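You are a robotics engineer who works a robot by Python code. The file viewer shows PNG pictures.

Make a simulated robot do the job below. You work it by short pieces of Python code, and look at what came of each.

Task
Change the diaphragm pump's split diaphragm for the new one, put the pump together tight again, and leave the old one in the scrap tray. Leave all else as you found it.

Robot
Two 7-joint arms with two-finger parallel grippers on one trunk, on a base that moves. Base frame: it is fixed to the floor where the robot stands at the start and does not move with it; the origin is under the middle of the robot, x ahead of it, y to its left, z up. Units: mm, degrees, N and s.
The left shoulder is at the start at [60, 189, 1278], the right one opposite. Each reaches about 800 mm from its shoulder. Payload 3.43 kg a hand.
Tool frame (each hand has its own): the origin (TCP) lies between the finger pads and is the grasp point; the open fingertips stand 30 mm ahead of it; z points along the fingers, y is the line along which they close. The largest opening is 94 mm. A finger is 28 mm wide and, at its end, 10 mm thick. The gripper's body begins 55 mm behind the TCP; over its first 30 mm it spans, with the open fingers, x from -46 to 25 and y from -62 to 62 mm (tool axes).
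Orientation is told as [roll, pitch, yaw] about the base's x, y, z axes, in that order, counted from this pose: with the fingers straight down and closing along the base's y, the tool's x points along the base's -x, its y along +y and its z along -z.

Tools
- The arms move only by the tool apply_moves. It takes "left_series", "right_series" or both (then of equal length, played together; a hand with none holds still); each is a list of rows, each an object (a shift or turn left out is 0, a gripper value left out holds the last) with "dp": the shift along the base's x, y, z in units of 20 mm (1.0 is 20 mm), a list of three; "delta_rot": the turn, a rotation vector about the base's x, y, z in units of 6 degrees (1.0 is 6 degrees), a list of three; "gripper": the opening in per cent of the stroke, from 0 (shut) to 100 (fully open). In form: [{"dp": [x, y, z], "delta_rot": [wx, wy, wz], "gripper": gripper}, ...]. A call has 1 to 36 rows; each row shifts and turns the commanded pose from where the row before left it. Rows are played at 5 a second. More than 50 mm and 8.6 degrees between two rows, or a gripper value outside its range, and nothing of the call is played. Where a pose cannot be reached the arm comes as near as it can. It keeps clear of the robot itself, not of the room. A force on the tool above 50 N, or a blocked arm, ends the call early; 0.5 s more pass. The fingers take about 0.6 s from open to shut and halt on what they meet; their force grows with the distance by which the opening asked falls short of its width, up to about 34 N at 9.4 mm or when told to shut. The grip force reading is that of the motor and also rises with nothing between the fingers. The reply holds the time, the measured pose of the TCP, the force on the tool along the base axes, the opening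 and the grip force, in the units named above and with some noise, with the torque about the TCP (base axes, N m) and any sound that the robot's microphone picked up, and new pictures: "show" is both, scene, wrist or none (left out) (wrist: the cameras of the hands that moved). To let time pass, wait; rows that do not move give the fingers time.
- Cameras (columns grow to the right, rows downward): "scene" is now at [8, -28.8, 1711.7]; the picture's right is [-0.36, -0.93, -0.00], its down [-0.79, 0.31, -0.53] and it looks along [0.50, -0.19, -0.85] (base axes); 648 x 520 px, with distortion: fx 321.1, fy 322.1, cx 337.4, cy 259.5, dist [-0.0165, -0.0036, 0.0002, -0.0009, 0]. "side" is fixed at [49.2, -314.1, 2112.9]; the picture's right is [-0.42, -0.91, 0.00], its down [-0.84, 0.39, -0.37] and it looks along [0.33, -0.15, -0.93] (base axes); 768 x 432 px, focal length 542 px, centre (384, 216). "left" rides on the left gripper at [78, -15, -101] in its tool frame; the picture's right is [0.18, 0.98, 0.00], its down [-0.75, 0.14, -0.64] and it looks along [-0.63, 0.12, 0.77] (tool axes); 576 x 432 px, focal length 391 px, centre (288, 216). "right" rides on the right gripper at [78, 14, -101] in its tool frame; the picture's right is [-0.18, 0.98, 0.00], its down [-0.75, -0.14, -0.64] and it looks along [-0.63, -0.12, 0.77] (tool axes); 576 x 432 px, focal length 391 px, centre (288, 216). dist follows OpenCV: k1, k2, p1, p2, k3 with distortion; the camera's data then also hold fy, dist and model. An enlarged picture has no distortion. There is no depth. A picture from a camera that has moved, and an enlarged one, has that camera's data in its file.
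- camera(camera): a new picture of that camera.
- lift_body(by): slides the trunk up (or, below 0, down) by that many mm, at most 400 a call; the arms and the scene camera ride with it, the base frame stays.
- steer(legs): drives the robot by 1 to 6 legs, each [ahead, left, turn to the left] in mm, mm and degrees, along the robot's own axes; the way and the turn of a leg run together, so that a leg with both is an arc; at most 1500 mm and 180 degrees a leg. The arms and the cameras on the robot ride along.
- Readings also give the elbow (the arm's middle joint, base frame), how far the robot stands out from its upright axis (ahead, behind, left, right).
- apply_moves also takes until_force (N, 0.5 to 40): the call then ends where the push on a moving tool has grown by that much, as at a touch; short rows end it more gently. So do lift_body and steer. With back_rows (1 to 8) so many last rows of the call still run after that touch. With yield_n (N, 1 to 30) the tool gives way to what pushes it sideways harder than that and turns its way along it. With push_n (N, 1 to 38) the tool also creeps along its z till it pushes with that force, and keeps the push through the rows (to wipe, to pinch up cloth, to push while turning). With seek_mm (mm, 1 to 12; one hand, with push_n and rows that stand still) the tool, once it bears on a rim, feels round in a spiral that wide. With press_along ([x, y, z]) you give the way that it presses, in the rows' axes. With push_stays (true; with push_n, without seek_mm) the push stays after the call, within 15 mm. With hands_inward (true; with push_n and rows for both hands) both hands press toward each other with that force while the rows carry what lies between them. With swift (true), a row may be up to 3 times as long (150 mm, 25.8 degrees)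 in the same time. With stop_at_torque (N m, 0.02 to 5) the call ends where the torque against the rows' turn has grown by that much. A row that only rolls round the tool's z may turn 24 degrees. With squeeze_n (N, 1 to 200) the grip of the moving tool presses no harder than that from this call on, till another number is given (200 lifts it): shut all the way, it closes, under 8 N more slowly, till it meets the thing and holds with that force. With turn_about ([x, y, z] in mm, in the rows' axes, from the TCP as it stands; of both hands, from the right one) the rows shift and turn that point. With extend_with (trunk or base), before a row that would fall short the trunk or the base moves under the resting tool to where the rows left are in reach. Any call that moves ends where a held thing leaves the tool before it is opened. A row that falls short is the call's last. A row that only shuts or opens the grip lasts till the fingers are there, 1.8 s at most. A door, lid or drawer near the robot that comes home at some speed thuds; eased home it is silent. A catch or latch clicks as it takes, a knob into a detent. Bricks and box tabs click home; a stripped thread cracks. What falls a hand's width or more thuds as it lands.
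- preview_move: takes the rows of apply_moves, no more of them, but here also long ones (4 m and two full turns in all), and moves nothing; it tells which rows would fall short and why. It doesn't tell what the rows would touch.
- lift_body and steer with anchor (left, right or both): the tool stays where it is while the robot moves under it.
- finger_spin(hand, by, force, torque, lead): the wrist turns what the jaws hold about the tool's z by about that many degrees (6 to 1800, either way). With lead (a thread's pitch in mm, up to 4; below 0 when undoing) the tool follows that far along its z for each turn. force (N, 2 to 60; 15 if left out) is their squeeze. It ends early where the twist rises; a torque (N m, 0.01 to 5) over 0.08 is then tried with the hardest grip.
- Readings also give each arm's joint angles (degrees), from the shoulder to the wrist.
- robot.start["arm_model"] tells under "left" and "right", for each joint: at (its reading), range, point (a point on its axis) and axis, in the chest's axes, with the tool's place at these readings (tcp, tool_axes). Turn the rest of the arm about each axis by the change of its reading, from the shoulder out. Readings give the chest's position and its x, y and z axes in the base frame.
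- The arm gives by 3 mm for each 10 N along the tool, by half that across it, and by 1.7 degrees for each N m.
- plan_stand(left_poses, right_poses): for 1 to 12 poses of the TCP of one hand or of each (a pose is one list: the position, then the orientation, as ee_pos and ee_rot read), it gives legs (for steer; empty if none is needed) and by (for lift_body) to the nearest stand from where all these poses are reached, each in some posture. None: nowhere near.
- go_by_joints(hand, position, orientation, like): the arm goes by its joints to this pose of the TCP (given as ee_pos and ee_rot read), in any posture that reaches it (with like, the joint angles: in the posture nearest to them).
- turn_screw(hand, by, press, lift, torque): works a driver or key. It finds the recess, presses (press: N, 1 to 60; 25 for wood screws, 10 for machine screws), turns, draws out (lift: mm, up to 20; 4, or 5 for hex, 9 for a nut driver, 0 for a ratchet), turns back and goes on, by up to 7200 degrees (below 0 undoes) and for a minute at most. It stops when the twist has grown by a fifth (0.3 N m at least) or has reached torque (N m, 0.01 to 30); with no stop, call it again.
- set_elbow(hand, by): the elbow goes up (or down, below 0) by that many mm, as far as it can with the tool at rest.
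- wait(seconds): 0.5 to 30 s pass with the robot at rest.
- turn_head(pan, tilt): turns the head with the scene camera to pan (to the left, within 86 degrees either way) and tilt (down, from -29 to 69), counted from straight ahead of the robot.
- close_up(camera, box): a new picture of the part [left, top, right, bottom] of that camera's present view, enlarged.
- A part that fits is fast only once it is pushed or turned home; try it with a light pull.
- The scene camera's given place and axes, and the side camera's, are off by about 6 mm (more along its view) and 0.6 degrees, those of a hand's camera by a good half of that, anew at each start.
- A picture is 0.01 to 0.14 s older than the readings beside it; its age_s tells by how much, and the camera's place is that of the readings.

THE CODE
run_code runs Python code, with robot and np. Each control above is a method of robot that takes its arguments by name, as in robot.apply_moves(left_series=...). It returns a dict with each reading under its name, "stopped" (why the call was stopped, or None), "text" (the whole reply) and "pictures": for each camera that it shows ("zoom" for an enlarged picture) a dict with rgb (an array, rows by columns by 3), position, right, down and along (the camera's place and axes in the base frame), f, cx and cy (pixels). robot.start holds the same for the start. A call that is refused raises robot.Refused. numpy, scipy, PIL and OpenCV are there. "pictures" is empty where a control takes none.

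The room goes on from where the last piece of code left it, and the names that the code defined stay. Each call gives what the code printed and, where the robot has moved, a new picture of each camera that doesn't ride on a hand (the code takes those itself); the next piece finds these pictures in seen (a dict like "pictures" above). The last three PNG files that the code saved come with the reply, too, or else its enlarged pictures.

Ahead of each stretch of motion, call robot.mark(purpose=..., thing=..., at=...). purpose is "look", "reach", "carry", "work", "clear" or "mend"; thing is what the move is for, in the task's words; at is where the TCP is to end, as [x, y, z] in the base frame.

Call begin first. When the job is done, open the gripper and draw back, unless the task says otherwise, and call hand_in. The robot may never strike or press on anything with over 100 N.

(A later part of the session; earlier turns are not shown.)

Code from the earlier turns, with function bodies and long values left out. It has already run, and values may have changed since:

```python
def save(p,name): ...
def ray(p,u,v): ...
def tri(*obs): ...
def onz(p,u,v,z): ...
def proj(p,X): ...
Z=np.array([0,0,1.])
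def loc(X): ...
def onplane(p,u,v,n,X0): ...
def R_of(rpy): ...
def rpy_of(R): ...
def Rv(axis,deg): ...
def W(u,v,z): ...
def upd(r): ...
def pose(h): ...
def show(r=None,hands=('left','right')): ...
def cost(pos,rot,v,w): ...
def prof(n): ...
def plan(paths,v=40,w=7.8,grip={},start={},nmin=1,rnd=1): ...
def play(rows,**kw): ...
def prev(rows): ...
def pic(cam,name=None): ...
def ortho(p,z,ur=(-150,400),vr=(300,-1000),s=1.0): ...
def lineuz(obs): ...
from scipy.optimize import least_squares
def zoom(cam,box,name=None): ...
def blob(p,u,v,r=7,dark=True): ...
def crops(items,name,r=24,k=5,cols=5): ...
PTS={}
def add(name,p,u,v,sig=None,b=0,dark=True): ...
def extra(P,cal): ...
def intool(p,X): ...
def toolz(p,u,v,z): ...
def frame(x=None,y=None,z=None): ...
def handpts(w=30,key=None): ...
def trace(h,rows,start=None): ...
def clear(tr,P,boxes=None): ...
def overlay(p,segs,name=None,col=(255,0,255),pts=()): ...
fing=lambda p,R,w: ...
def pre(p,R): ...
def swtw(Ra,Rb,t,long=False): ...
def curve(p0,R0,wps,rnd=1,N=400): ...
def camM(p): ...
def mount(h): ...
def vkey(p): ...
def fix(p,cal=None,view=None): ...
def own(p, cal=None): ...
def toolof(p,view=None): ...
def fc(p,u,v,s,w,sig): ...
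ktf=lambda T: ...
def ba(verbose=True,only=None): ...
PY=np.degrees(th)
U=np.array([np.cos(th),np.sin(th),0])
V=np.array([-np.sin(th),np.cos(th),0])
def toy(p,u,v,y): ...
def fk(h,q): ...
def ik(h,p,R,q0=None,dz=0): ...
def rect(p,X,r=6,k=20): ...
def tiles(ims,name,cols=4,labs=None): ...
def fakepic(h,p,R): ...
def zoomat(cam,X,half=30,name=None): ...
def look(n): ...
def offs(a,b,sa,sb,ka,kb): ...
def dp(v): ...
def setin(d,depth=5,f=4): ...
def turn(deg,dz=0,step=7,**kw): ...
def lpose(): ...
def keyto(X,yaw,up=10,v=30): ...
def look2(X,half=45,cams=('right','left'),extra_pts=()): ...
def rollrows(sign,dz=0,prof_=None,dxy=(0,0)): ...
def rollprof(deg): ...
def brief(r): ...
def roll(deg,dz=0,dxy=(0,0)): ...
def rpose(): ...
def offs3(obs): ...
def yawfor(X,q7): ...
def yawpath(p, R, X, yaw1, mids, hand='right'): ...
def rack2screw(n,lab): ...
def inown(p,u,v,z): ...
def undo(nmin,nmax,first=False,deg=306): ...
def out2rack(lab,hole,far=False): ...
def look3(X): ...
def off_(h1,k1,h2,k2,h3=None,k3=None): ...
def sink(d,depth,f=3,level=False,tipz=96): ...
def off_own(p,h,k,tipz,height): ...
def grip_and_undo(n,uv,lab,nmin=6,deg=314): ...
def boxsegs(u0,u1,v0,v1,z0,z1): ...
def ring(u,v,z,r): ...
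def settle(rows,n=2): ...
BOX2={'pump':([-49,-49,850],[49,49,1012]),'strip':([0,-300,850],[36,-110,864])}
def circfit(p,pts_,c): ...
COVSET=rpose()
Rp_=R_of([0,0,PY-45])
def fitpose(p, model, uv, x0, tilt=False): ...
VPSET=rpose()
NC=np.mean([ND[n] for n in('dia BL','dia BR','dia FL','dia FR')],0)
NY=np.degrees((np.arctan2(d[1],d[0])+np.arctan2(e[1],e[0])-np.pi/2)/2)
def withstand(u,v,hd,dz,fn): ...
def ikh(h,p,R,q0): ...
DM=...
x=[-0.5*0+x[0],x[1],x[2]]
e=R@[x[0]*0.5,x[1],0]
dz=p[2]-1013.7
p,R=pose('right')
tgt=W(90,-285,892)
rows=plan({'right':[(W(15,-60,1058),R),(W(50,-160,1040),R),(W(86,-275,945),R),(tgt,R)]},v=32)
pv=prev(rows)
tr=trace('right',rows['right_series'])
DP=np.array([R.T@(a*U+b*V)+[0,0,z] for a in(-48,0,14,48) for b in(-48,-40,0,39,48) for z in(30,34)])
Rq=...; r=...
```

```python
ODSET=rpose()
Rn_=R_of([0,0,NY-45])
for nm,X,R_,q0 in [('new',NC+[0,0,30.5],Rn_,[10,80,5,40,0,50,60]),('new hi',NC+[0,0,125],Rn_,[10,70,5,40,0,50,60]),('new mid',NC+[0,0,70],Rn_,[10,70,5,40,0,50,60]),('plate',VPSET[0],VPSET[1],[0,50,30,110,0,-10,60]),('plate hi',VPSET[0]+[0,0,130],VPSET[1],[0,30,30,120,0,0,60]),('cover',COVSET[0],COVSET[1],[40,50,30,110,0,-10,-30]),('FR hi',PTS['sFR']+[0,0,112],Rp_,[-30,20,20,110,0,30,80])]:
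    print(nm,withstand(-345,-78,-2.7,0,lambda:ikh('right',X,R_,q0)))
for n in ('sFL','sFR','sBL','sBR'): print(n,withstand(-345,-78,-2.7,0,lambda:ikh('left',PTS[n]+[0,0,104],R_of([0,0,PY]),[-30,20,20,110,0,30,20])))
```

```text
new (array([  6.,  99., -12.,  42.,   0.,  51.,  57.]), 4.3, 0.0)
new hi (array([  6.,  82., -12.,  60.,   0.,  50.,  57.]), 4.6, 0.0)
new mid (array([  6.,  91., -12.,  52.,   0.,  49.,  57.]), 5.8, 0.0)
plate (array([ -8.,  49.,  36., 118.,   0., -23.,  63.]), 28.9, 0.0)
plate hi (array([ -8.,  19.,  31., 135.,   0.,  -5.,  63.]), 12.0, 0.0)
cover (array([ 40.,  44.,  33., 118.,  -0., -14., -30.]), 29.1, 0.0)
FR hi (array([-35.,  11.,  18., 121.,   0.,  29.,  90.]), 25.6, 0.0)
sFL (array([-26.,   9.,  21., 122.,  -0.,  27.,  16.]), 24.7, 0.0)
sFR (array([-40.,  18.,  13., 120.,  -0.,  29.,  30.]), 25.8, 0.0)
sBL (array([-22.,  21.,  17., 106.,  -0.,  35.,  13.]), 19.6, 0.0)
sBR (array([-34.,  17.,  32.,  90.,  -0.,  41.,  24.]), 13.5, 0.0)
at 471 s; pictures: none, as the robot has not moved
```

```python
p,R=ODSET; tgt=W(200,-226,985)
rows=plan({'right':[(p+[0,0,25],R),(W(120,-268,965),swtw(R,Rn_,0.5)),(tgt,Rn_)]},start={'right':(p,R)},v=36)
pv=prev(rows); tr=trace('right',rows['right_series'],(p,R)); print(len(tr),clear(tr,handpts(68),{'rack':BOX2['rack']}))
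if 'every row' in pv['text']:
    robot.mark(purpose='clear',thing='split diaphragm',at=(p+[0,0,25]).tolist())
    r=upd(robot.apply_moves(right_series=[{'gripper':72}],squeeze_n=200))
    robot.mark(purpose='reach',thing='new diaphragm',at=(NC+[0,0,30.5]).tolist())
    r=play(rows); brief(r)
    r=upd(robot.steer(legs=[[41.5,-4,0]])); show(r); print(r['robot x, y, heading'],loc(np.array(r['robot x, y, heading'])*[1,1,0]),r['chest position'],loc(pose('right')[0]))
    Rq=pic('right','a.png'); Lp=pic('left','b.png')
```

```text
every row is in reach
9 (np.float64(17.9), 5, 'rack', array([-14.,  44.,  30.]))
t 473.4 pos [575.7, -488.0, 987.5] rot [0.2, -0.1, -65.1] F [-0.2, -1.0, 0.4] T [0.01, -0.04, -0.01] w 67.7 gf 0.0 q7 56.2 None
t 474.9 stopped: None
  left pos [464.9, -11.1, 1139.5] rot [-15.5, -18.3, -49.2] F [0.5, 0.2, -0.1] T [-0.02, -0.02, 0.0] w 3.1 gf 34.1 q [22.1, 4.1, 41.1, 98.9, 30.5, 48.7, -94.1]
  right pos [618.0, -495.0, 987.7] rot [0.2, -0.1, -65.1] F [-0.4, 0.1, -0.1] T [0.01, 0.0, -0.01] w 67.7 gf 0.0 q [6.3, 52.8, 25.1, 61.6, 0.1, 40.2, 56.2]
[76.4, -226.2, -2.8] [-343.09  -78.51   -0.  ] [80.9, -226.7, 1280.7] [ 243.82 -223.84  987.7 ]
at 475 s; pictures: scene, side, a.png, b.png
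```

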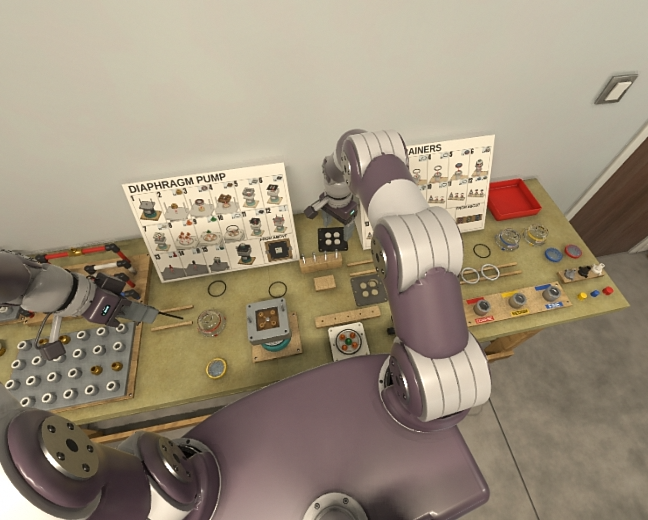

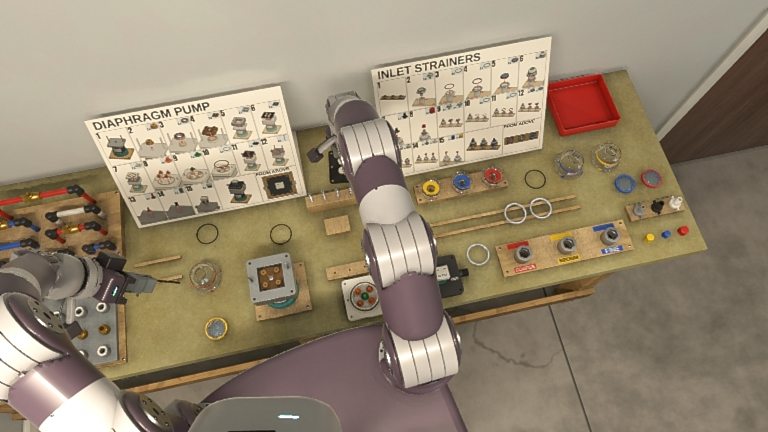

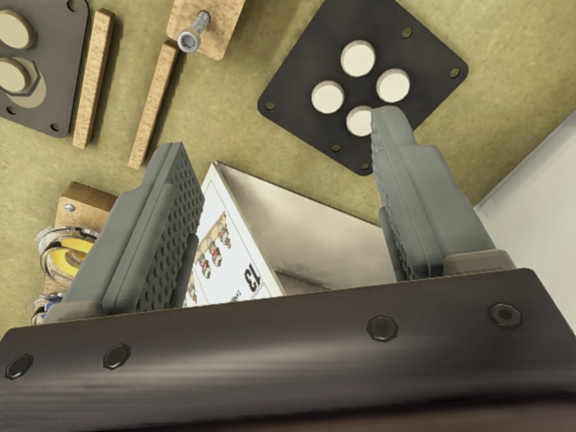

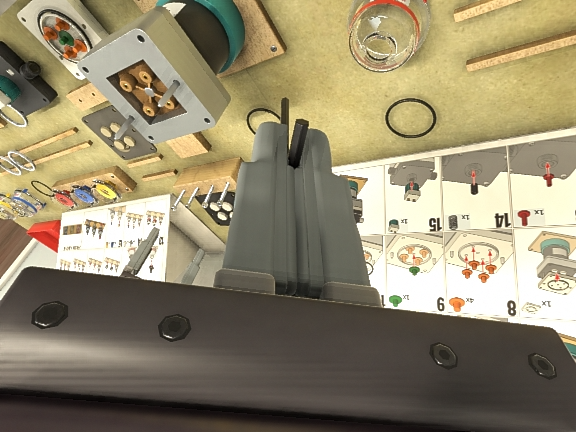

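```python
def fitworld(p,model,uv,z):
    # part flat at height z; uses the arm's reading for the tool pose
    t,R=p['tp'],p['tR']; q=own(p); model=np.array(model,float)
    f=lambda x:np.concatenate([proj(q,R.T@(np.array([x[0],x[1],z])+Rv(Z,x[2])@m-t))-np.array(w) for m,w in zip(model,uv)])
    s=least_squares(f,[t[0],t[1],PY]); return s.x,np.abs(s.fun).max()
x,e=fitworld(Rq,[DM[k] for k in('hFR','hBL','hBR','pinL','pinR','pFL','pFR','pBL')],[(269.5,105),(454.5,73),(364,166),(407,33),(336,148),(357.5,58),(326.5,97.5),(393,86)],851.5); print(x,e,NC,NY)
NC=np.array([(x[0]+NC[0])/2,(x[1]+NC[1])/2,851.5]); NY=(NY+x[2])/2; Rn_=R_of([0,0,NY-45])
p,R=pose('right'); tgt=NC+[0,0,43]
rows=plan({'right':[(tgt+[-6,0,45],Rn_),(tgt,Rn_)]},v=25)
pv=prev({'right_series':rows['right_series']+[dp([0,0,-14])]})
if 'every row' in pv['text']:
    r=play(settle(rows,3)); show(r,['right'])
    Rq=pic('right','a.png'); zoomat('scene',NC+[0,0,60],50,'b.png')
```

```text
[ 667.87 -498.84  -20.2 ] 1.1650728485058153 [ 667.8  -497.54  851.  ] -20.358409455366967
every row is in reach
t 477.0 stopped: None
  right pos [667.2, -496.9, 892.7] rot [0.2, -0.1, -65.1] F [-1.0, 0.2, -0.3] T [0.01, 0.01, -0.01] w 67.7 gf 0.1 q [5.7, 84.4, 11.0, 34.7, 0.1, 49.6, 56.7]
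at 477 s; pictures: scene, side, a.png, b.png
```

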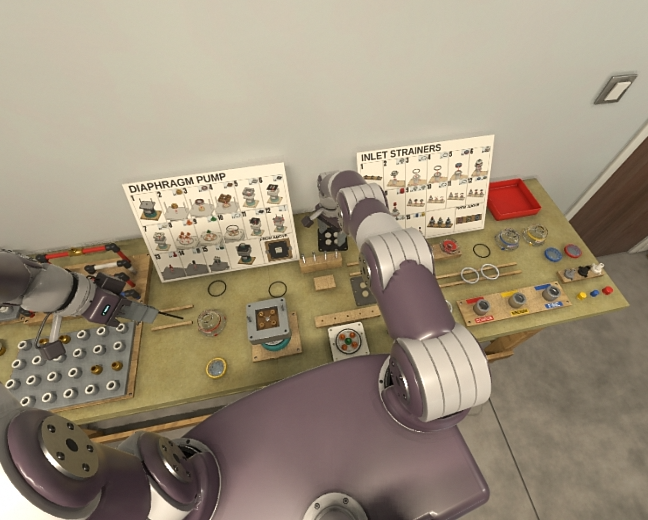

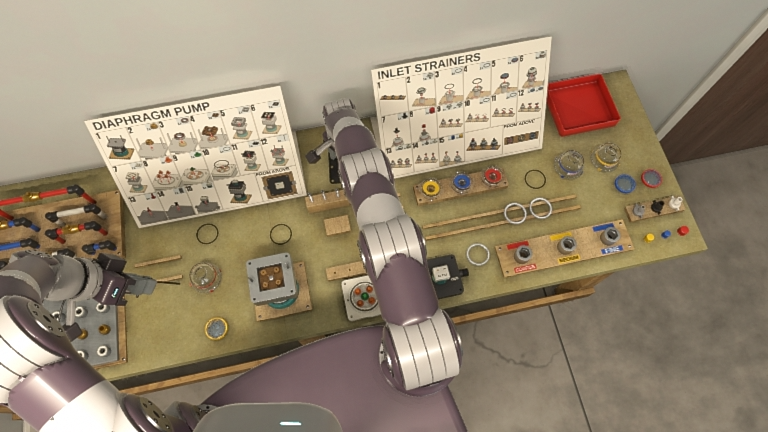

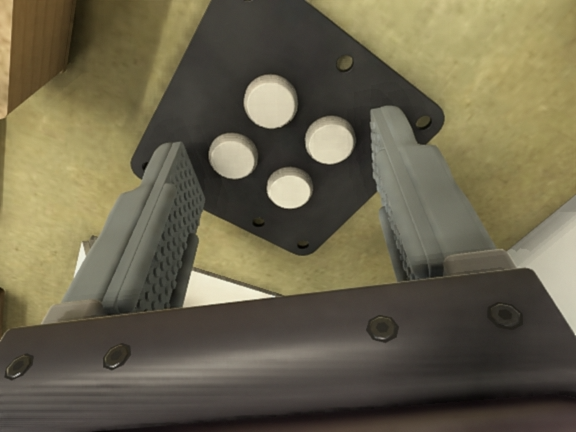

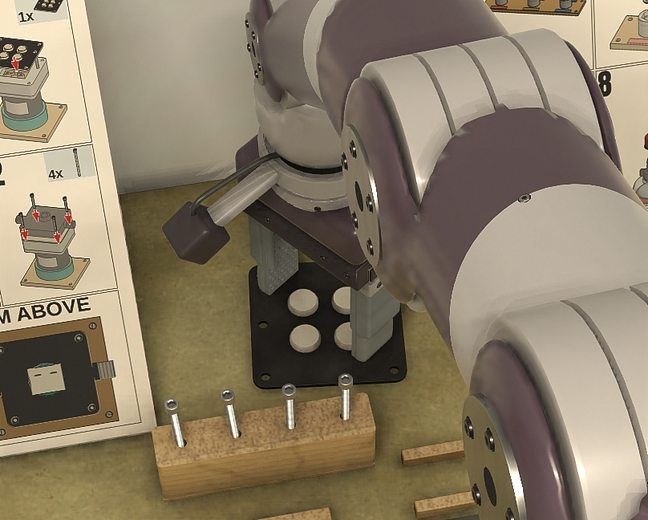

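```python
keys=('hBL','hBR','pFL','pFR','pBL','pBR','pinL','pinR')
x,e=fitpose(Rq,[DM[k] for k in keys],[(423.5,122),(303,244.5),(270,103),(232,158),(329.5,141),(289.5,189),(345,63),(258.5,222)],[0,0,43,-45]); print(x,e)
p,R=pose('right'); e=R@[x[0]*0.7,x[1],0]; dz=p[2]-881.5
robot.mark(purpose='reach',thing='new diaphragm',at=(p+e-[0,0,dz]).tolist())
r=upd(robot.apply_moves(right_series=[dp([e[0],e[1],-(dz-3)*.5]),dp([0,0,-(dz-3)*.5]),dp([0,0,-1.5])]+[dp([0,0,-1])]*5,until_force=2.5)); brief(r)
if r['stopped']:
    r=upd(robot.apply_moves(right_series=[{'gripper':0},{},{}],squeeze_n=22)); brief(r)
    robot.mark(purpose='carry',thing='new diaphragm',at=W(0,0,1015).tolist())
    r=upd(robot.apply_moves(right_series=[dp([0,0,2]),dp([0,0,5]),dp([0,0,10]),dp([0,0,8])])); brief(r)
Rq=pic('right','a.png'); zoomat('scene',NC+[0,0,60],50,'b.png');
```

```text
[ -0.73  -0.32  41.58 -45.13] 0.9561277970856281
t 478.8 pos [667.3, -496.7, 883.3] rot [0.1, -0.1, -65.1] F [0.8, -0.4, 0.3] T [0.0, 0.04, -0.01] w 67.6 gf 0.0 q7 56.7 stopped in row 7 (right hand): the force on the tool changed by as much as was asked; the commanded pose now lies on the row's line, as far along as the tool got
t 480.2 pos [667.6, -496.9, 883.3] rot [0.0, 0.1, -65.3] F [-0.06, 0.14, 0.26] T [0.03, -0.01, 0.04] w 57.4 gf 19.4 q7 56.8 None
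t 481.4 pos [667.3, -499.3, 908.6] rot [0.0, 0.1, -65.3] F [-0.1, 0.5, -1.0] T [-0.01, 0.01, 0.02] w 57.4 gf 19.0 q7 56.7 None
at 481 s; pictures: scene, side, a.png, b.png
```

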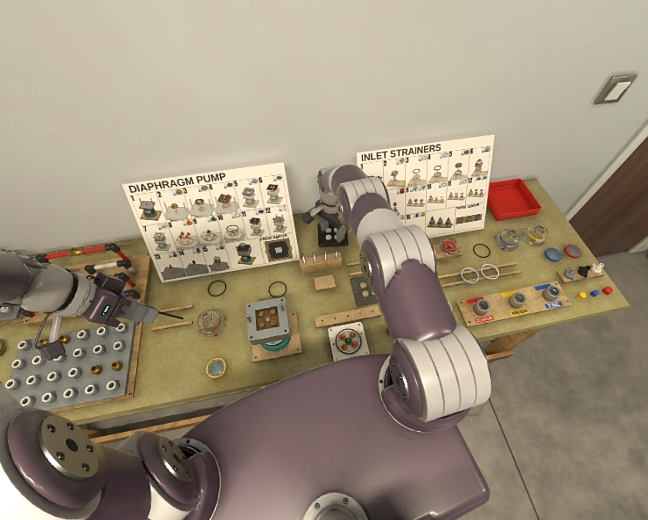

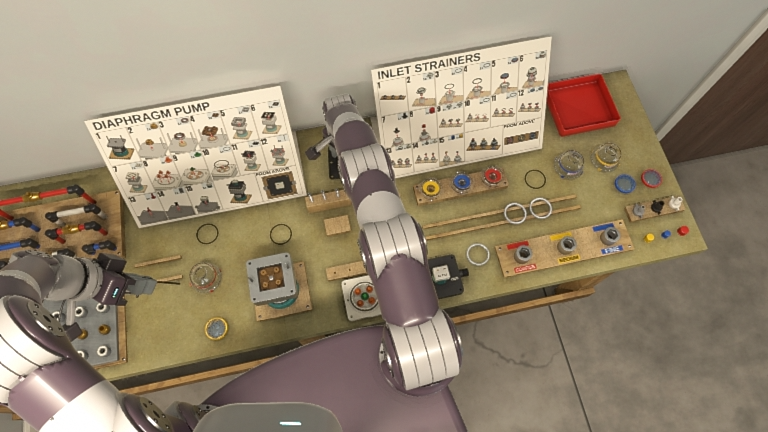

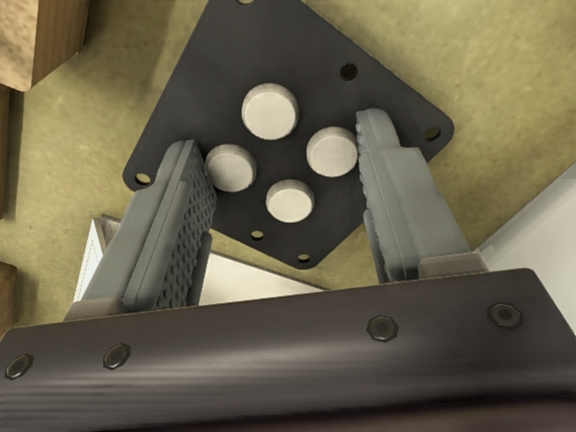

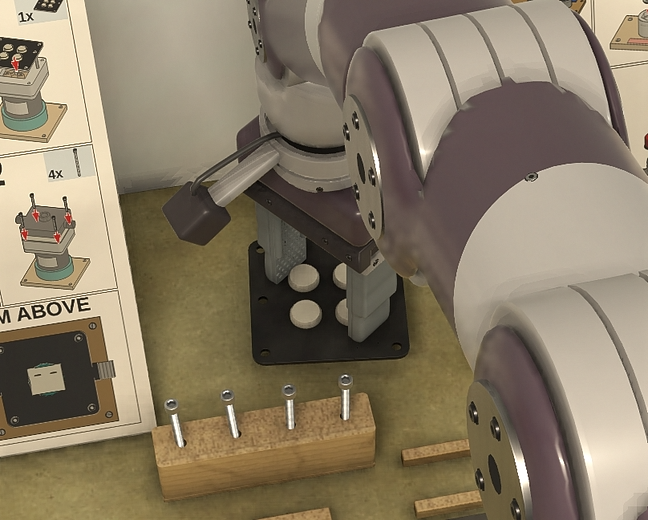

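```python
p,R=pose('right'); tgt=np.array([428.5,-223.7,1047]); Rt=R_of([0,0,-57.5])
rows=plan({'right':[(W(286,-213,965),R),(W(235,-185,1008),swtw(R,Rt,0.2)),(W(110,-85,1060),swtw(R,Rt,0.7)),(tgt+[8,-8,14],Rt),(tgt,Rt)]},v=32)
pv=prev(rows); tr=trace('right',rows['right_series'])
DP=np.array([Rt.T@(a*U+b*V)+[0,0,z] for a in(-48,0,14,48) for b in(-48,-40,0,39,48) for z in(30,34)])
print(len(tr),clear(tr[:-2],DP,BOX2))
if 'every row' in pv['text']:
    r=play(settle(rows,3)); brief(r)
    Rq=pic('right','a.png'); Lp=zoomat('left',W(0,0,1005),55,'b.png')
```

```text
every row is in reach
17 (np.float64(14.3), 11, 'pump', array([61.52, -6.38, 34.  ]))
t 485.3 pos [428.0, -221.9, 1046.2] rot [-0.3, 0.0, -57.7] F [0.05, 0.1, -0.9] T [-0.01, 0.01, 0.0] w 57.4 gf 19.1 q7 90.9 None
at 485 s; pictures: scene, side, a.png, b.png
```

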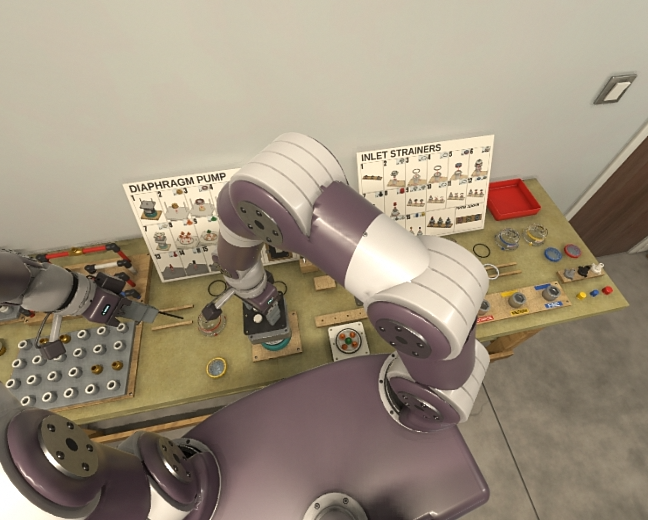

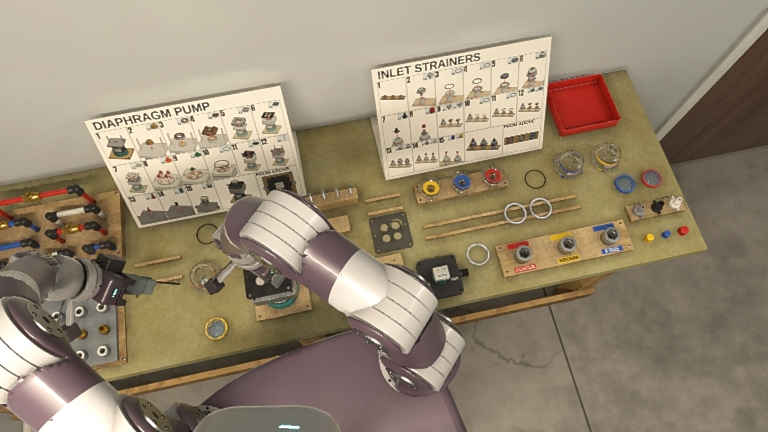

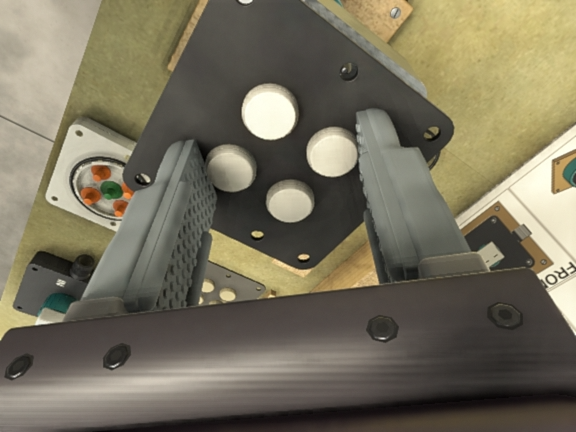

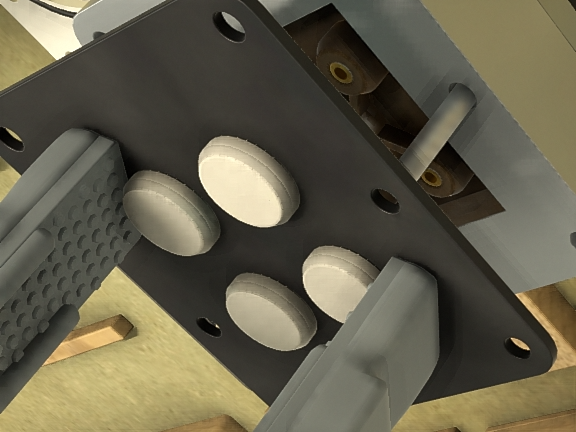

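```python
Rz=zoom('right',[310,20,406,92],'a.png')
hole=inown(Rq,348.5,71.5,30.6); p,R=pose('right'); print('hole by reading',loc(p+R@hole),'holeR',loc(p+R@inown(Rq,257.5,235,30.6)))
Xh,e=tri((fix(Rq),348.5,71.5),(fix(Lp),385,201)); print('hole',loc(Xh),e)
print('pin base from left',loc(onz(fix(Lp),461,96,981.5)))
```

```text
hole by reading [  -0.86   41.5  1015.45] holeR [  12.88  -37.64 1015.69]
hole [  -0.34   40.94 1015.09] [0.1, 0.1]
pin base from left [ -0.82  40.46 981.5 ]
at 485 s; pictures: a.png
```

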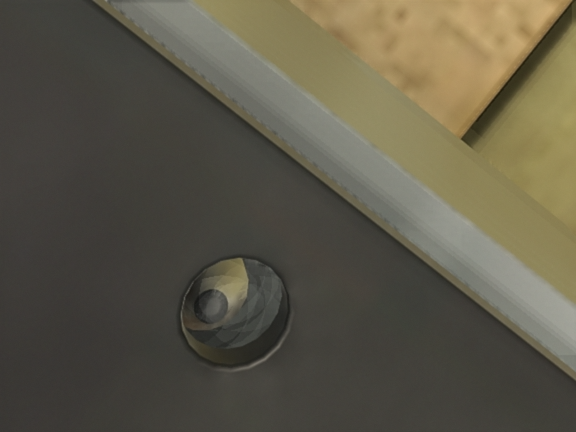

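```python
a=inown(Rz,235,314,30.6); b=inown(Rz,210,305,30.6+5.6); d=R@(a-b); print(d,d@U,d@V)
d=np.array([d[0],d[1]])*0.5+0.5*((-0.3*U+1.1*V)[:2]); print(d)
robot.mark(purpose='carry',thing='new diaphragm',at=W(0,0,1015).tolist())
r=upd(robot.apply_moves(right_series=[dp([-d[0],-d[1],-1]),dp([0,0,-1.5]),dp([0,0,-1.5]),dp([0,0,-1.5]),dp([0,0,-2]),dp([0,0,-2.5]),dp([0,0,-3])],until_force=2.5)); brief(r)
Rq=pic('right','a.png'); Lp=zoomat('left',W(0,0,1000),55,'b.png')
```

```text
[0.   1.64 5.6 ] -0.3502589848266234 1.6034399208584018
[-0.03  1.39]
t 487.1 pos [428.3, -222.7, 1039.5] rot [-0.3, 0.0, -57.6] F [1.2, -0.3, -1.5] T [-0.02, -0.03, 0.0] w 57.4 gf 19.6 q7 90.8 stopped in row 7 (right hand): the force on the tool changed by as much as was asked; the commanded pose now lies on the row's line, as far along as the tool got
at 487 s; pictures: scene, side, a.png, b.png
```

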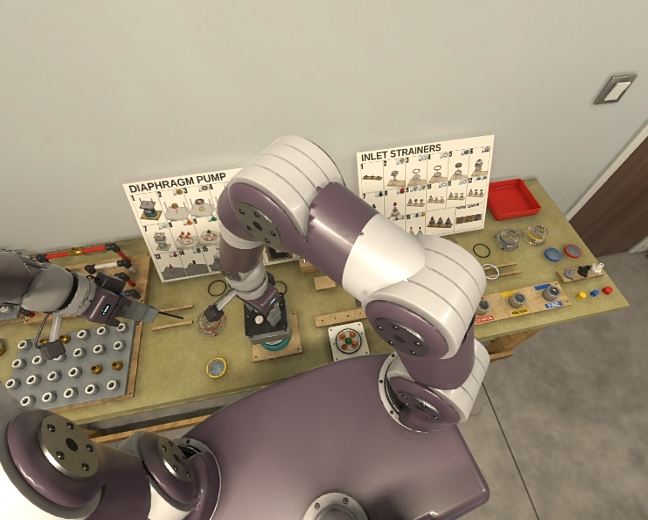

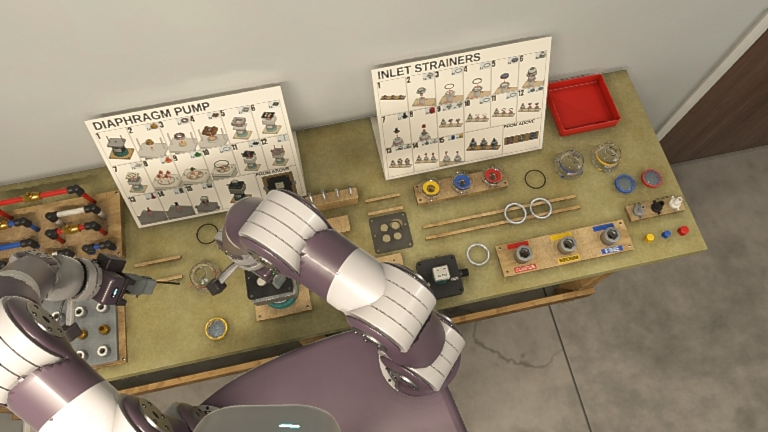

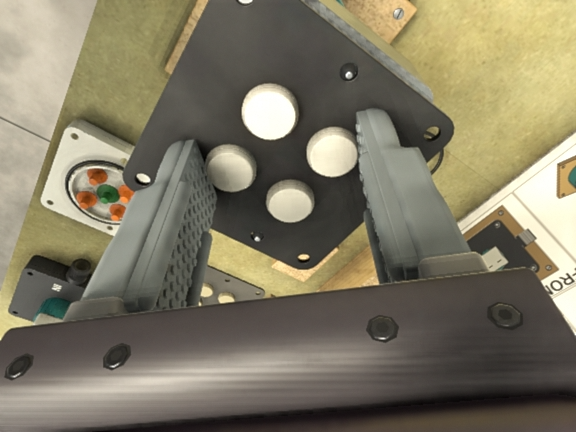

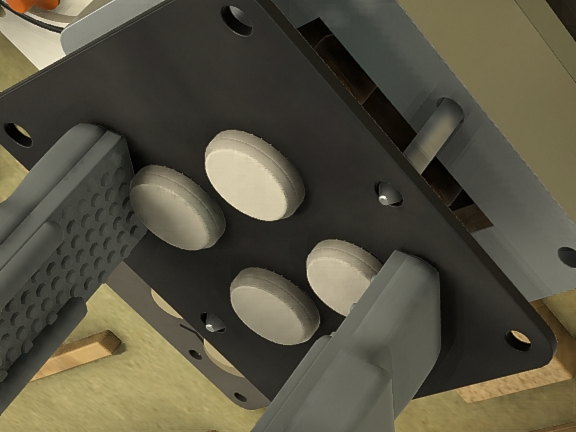

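```python
Rz=zoom('right',[310,40,406,112]); Rz2=zoom('right',[210,200,306,272]); Lz=zoomat('left',W(0,40,1009),36); Lz2=zoomat('left',W(14,-40,1009),36)
tiles([Rz['rgb'],Rz2['rgb'],Lz['rgb'],Lz2['rgb']],'a.png',cols=2)
```

```text
at 487 s; pictures: a.png
```

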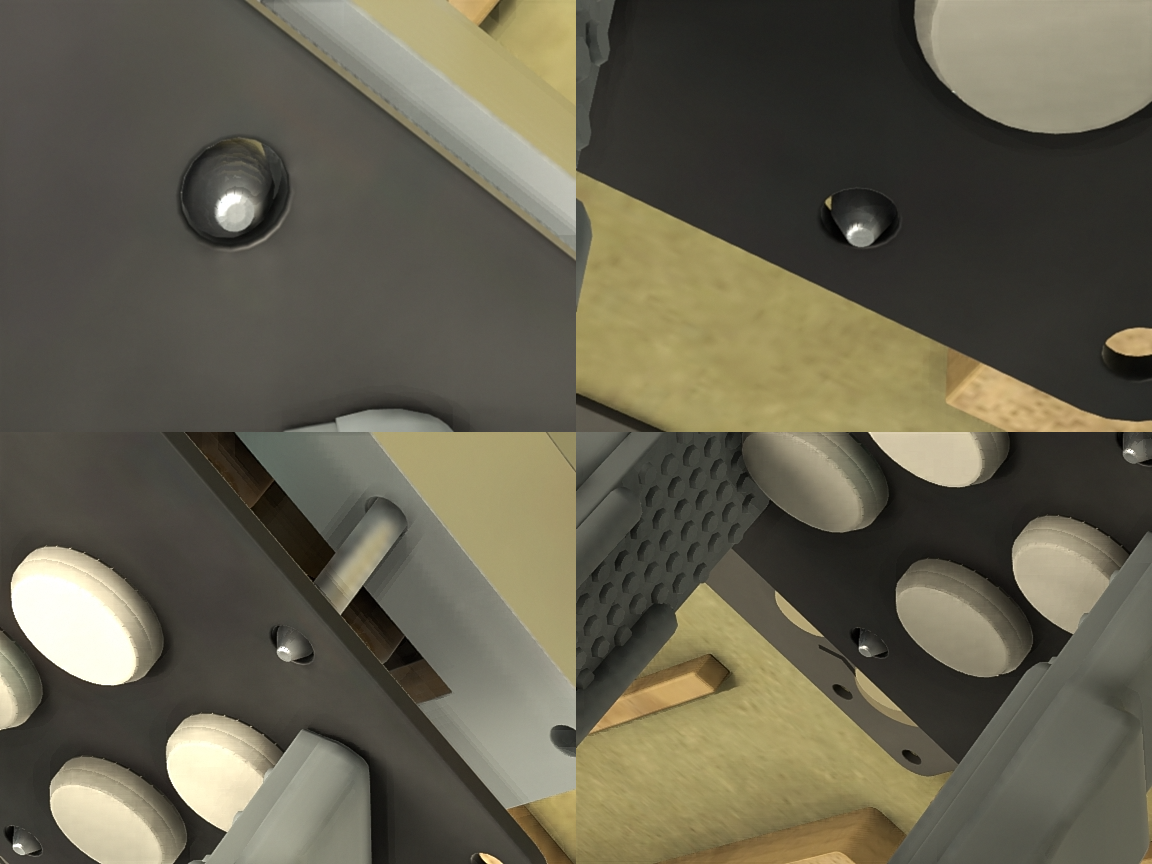

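```python
ds=[]
for pr_,pl_,tr_,tl_,hr,hl in [(Rz,Lz,(234,211),(283.5,220),(235,194),(293,213)),(Rz2,Lz2,(284.5,236),(289,219),(284,219),(295,212))]:
    T_,e1=tri((fix(pr_),*tr_),(fix(pl_),*tl_)); H_,e2=tri((fix(pr_),*hr),(fix(pl_),*hl)); ds.append(T_-H_); print(T_-H_,e1,e2)
d=np.mean(ds,0)
r=upd(robot.apply_moves(right_series=[dp([d[0],d[1],0]),{},dp([0,0,-1]),dp([0,0,-1.5]),dp([0,0,-2])]+[dp([0,0,-3])]*6+[dp([0,0,-1.5])]*4,until_force=3.5)); brief(r)
Rq=pic('right','a.png'); Lp=zoomat('left',W(0,0,995),55,'b.png')
```

```text
[-0.23 -0.35  1.67] [0.2, 0.2] [0.0, 0.0]
[ 0.08 -0.11  1.61] [0.0, 0.0] [0.1, 0.1]
t 490.6 pos [428.6, -222.5, 1015.2] rot [-0.3, -0.1, -57.7] F [0.2, -2.1, -0.5] T [0.0, 0.0, 0.02] w 57.4 gf 19.2 q7 90.9 stopped in row 15 (right hand): the force on the tool changed by as much as was asked; the commanded pose now lies on the row's line, as far along as the tool got
at 491 s; pictures: scene, side, a.png, b.png
```

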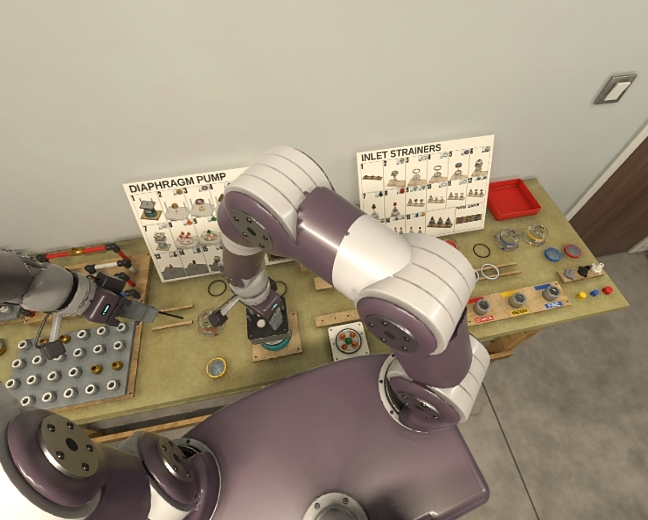

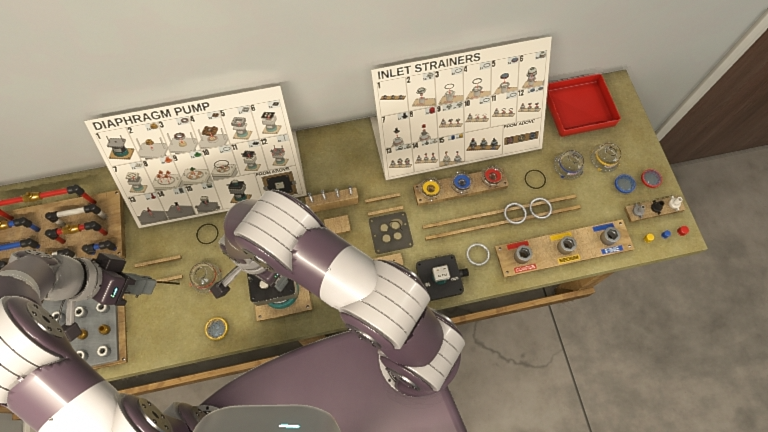

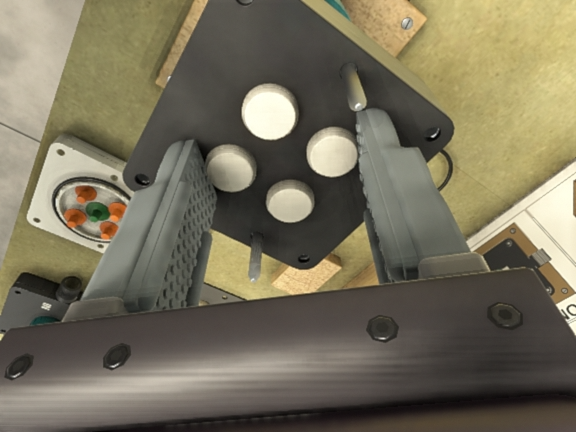

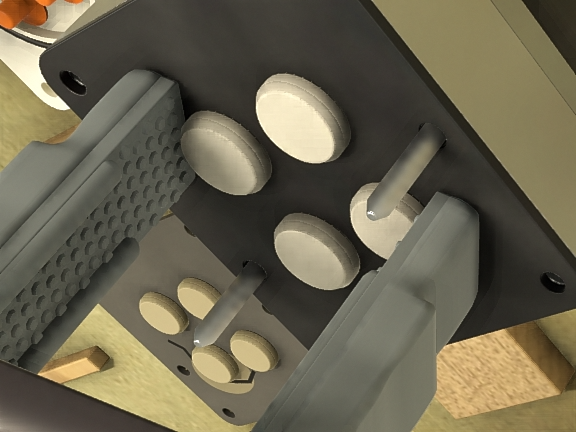

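```python
r=upd(robot.apply_moves(right_series=[dp([0,-0.2,-1]),dp([0,0,-1]),{},{}])); brief(r)
robot.mark(purpose='clear',thing='new diaphragm',at=W(0,0,1060).tolist())
r=upd(robot.apply_moves(right_series=[dp([0,0,2]),{'gripper':72}],squeeze_n=200))
p,R=pose('right'); tgt=VPSET[0]+[0,0,14]; Rt=VPSET[1]
rows=plan({'right':[(p+[0,0,36],R),(W(-12,-50,1066),R),(W(-40,-150,1020),Rt),(tgt+[0,0,30],Rt),(tgt,Rt)]},v=36,grip={'right':(57,0.5)})
pv=prev(rows); tr=trace('right',rows['right_series']); print(len(tr),clear(tr[3:],handpts(68),BOX2),[np.round(loc(a)).astype(int).tolist() for a,b in tr])
if 'every row' in pv['text']:
    robot.mark(purpose='reach',thing='valve plate',at=VPSET[0].tolist())
    r=play(settle(rows,3)); brief(r)
    Rq=pic('right','a.png'); Lp=zoomat('left',W(0,0,985),60,'b.png'); Sp=zoomat('scene',W(0,0,985),30,'c.png')
```

```text
t 491.6 pos [428.5, -222.6, 1014.9] rot [0.1, 0.0, -57.6] F [-0.57, -0.61, 5.03] T [0.21, -0.26, 0.01] w 57.4 gf 20.0 q7 90.6 None
every row is in reach
13 (np.float64(16.2), 2, 'pump', array([14., 44., 30.])) [[0, 0, 1014], [0, 0, 1025], [0, 0, 1046], [-6, -25, 1063], [-14, -57, 1066], [-22, -88, 1058], [-29, -116, 1045], [-37, -143, 1026], [-46, -165, 1004], [-54, -182, 977], [-58, -191, 946], [-58, -191, 924], [-58, -191, 913]]
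t 496.2 pos [330.3, -397.2, 915.8] rot [-0.2, 0.0, -57.7] F [-0.15, 0.12, -0.32] T [-0.01, -0.02, 0.01] w 56.5 gf 0.1 q7 63.0 None
at 496 s; pictures: scene, side, a.png, b.png, c.png
```

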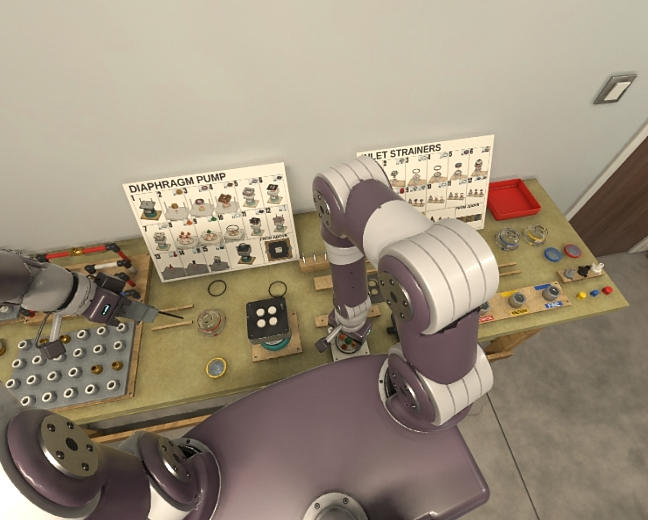

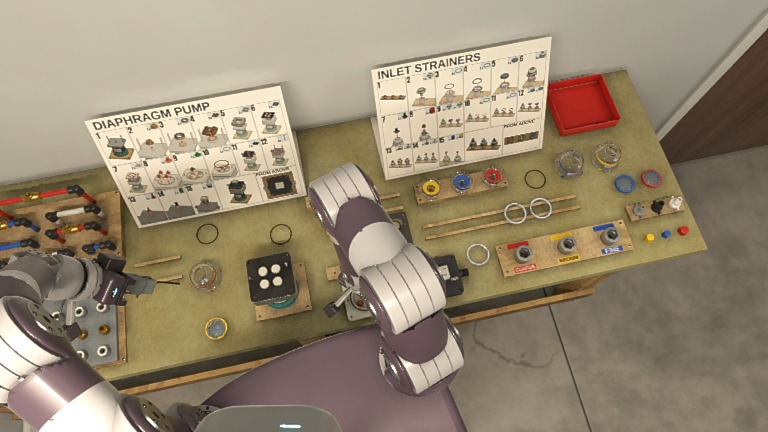

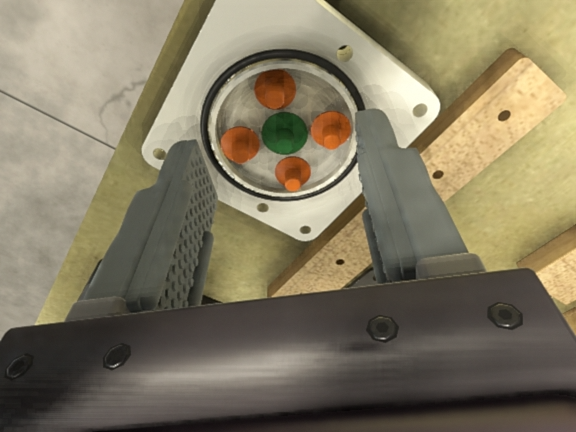

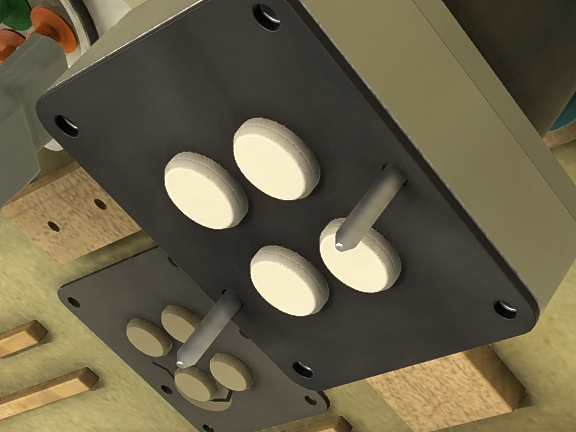

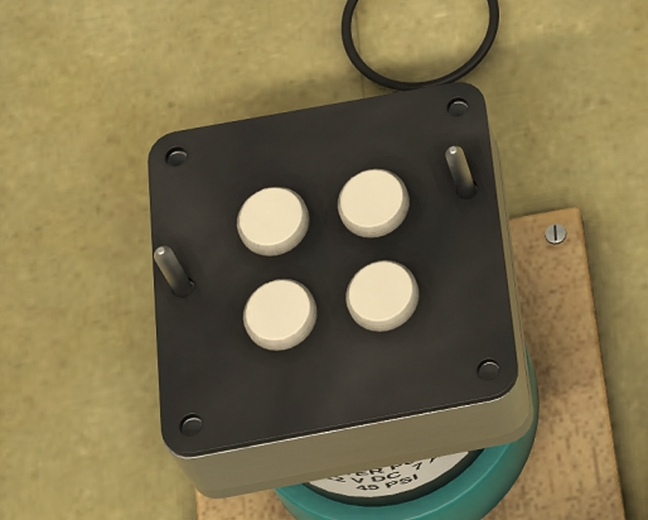

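```python
for n,s,l in [('hFL',(191,425),(267,16)),('hFR',(488,369.5),(67,126)),('hBL',(176.5,156.5),(505,309)),('hBR',(458,106.5),(302,370))]:
    X,e=tri((fix(Sp),*s),(fix(Lp),*l)); print(n,loc(X),e)
x,e=fitpose(Rq,[DM[k] for k in('hFR','hBL','hBR','pinL','pinR')],[(159,154),(419.5,110),(305,230),(344,53),(263,207)],[0,0,51,-45]); print(x,e)
p,R=pose('right'); e=R@[x[0]*0.7,x[1],0]; dz=p[2]-898.0
robot.mark(purpose='reach',thing='valve plate',at=(p+e-[0,0,dz]).tolist())
r=upd(robot.apply_moves(right_series=[dp([e[0],e[1],-(dz-3)*.5]),dp([0,0,-(dz-3)*.5]),dp([0,0,-1.5])]+[dp([0,0,-1])]*5,until_force=2.5)); brief(r)
if r['stopped']:
    r=upd(robot.apply_moves(right_series=[dp([0,0,0.4]),{'gripper':0},{},{}],squeeze_n=10)); brief(r)
    robot.mark(purpose='carry',thing='valve plate',at=W(0,0,1034).tolist())
    r=upd(robot.apply_moves(right_series=[dp([0,0,1.5]),dp([0,0,3]),dp([0,0,4]),dp([0,0,3]),{},{}])); brief(r)
Rq=pic('right','a.png')
```

```text
hFL [-39.8   39.59 984.42] [0.2, 0.2]
hFR [-40.12 -40.25 984.8 ] [0.1, 0.1]
hBL [ 40.09  39.11 984.43] [0.2, 0.2]
hBR [ 39.7  -40.77 984.89] [0.2, 0.2]
[ -1.41   0.94  52.74 -45.34] 0.5633924352846975
t 498.1 pos [329.5, -396.7, 897.9] rot [-0.2, 0.0, -57.7] F [0.4, -0.6, -0.4] T [0.0, -0.04, 0.01] w 56.5 gf 0.0 q7 62.9 stopped in row 6 (right hand): the force on the tool changed by as much as was asked; the commanded pose now lies on the row's line, as far along as the tool got
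t 503.7 pos [331.8, -397.0, 898.2] rot [-0.3, -0.2, -57.6] F [1.33, 0.89, 2.01] T [0.05, -0.03, -0.01] w 50.1 gf 8.9 q7 62.3 None
t 506.1 pos [330.9, -397.5, 909.7] rot [-0.1, -0.3, -57.8] F [-0.07, -0.18, -0.12] T [-0.01, -0.02, 0.0] w 29.7 gf 0.1 q7 62.2 None
at 506 s; pictures: scene, side, a.png
```

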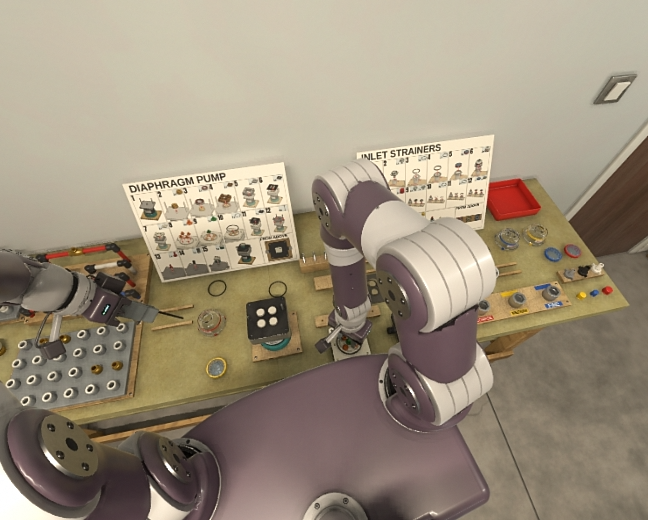

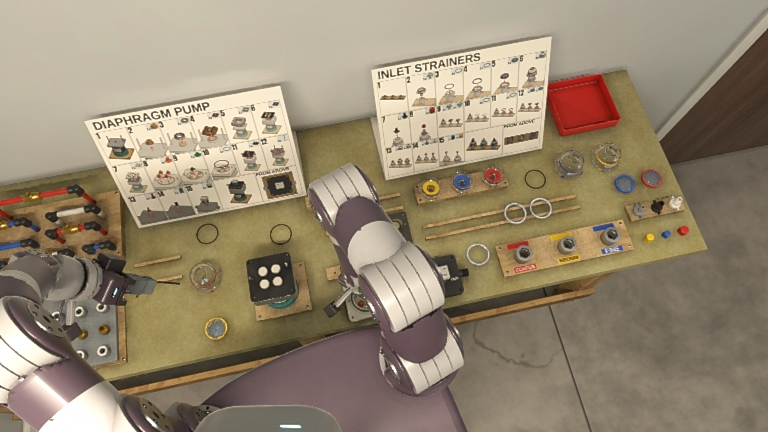

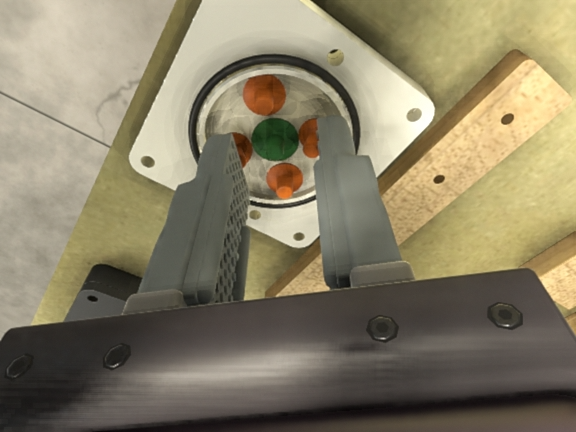

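```python
x,e=fitpose(Rq,[DM[k] for k in('hFR','hBL','hBR','pinL','pinR')],[(147.5,161),(414,115),(298.5,236.5),(336,57),(255,214.5)],[0,0,46,-45]); print(x,e)
p,R=pose('right'); e=R@[x[0]*0.7,x[1],0]; dz=p[2]-899.4
robot.mark(purpose='mend',thing='valve plate',at=(p+e-[0,0,dz]).tolist())
r=upd(robot.apply_moves(right_series=[{'gripper':58}],squeeze_n=200))
r=upd(robot.apply_moves(right_series=[dp([e[0],e[1],-(dz-2)*.5]),dp([0,0,-(dz-2)*.5]),dp([0,0,-1.3]),dp([0,0,-0.7]),{},{}],until_force=2.5)); brief(r)
r=upd(robot.apply_moves(right_series=[{'gripper':0},{},{}],squeeze_n=11)); brief(r)
Rq=zoom('right',[190,70,390,220],'a.png')
```

```text
[ -0.51  -2.57  47.09 -45.54] 0.33465644021504204
t 508.0 pos [330.2, -399.4, 900.2] rot [-0.2, -0.2, -57.8] F [-0.05, 0.22, 0.15] T [-0.01, -0.03, 0.0] w 54.9 gf 0.1 q7 62.0 None
t 514.2 pos [329.7, -399.0, 901.5] rot [-0.1, -0.4, -57.7] F [0.37, -0.04, 3.91] T [-0.03, -0.05, 0.0] w 32.2 gf 8.8 q7 61.4 None
at 514 s; pictures: scene, side, a.png
```

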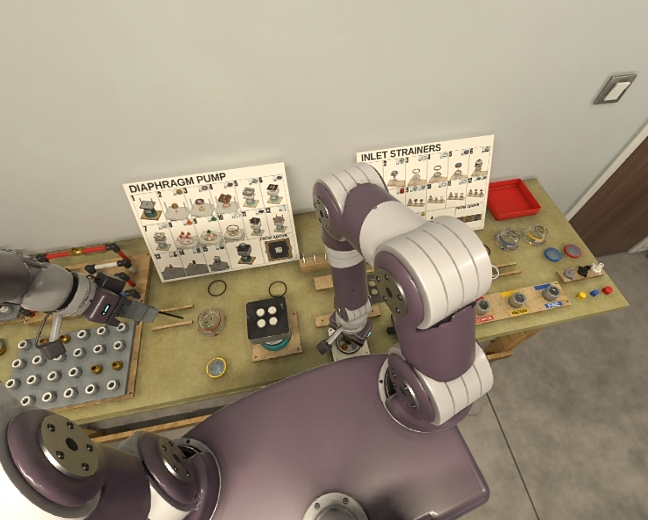

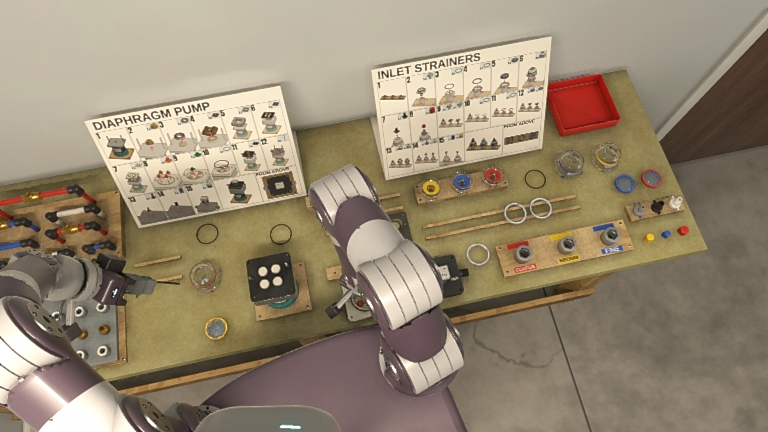

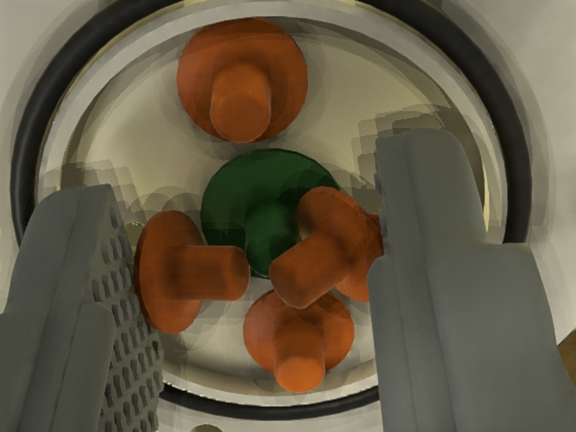

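```python
Rq=zoom('right',[215,110,345,208],'a.png'); Xp=pose('right')[0]-[0,0,33]
Lp=zoomat('left',Xp,36,'b.png'); Sp=zoomat('scene',Xp,25,'c.png'); show()
```

```text
t 514.2 stopped: None
  left pos [464.7, -10.4, 1138.5] rot [-15.5, -18.4, -49.2] F [-0.1, 0.4, 0.7] T [0.03, -0.02, 0.01] w 3.1 gf 33.7 q [22.0, 4.5, 41.0, 98.5, 30.4, 48.8, -93.9]
  right pos [329.7, -399.0, 901.5] rot [-0.1, -0.4, -57.7] F [1.1, -0.2, 6.3] T [-0.03, -0.05, 0.0] w 32.2 gf 8.8 q [-8.0, 27.3, 66.1, 99.9, 1.6, -13.4, 61.4]
at 517 s; pictures: a.png, b.png, c.png
```

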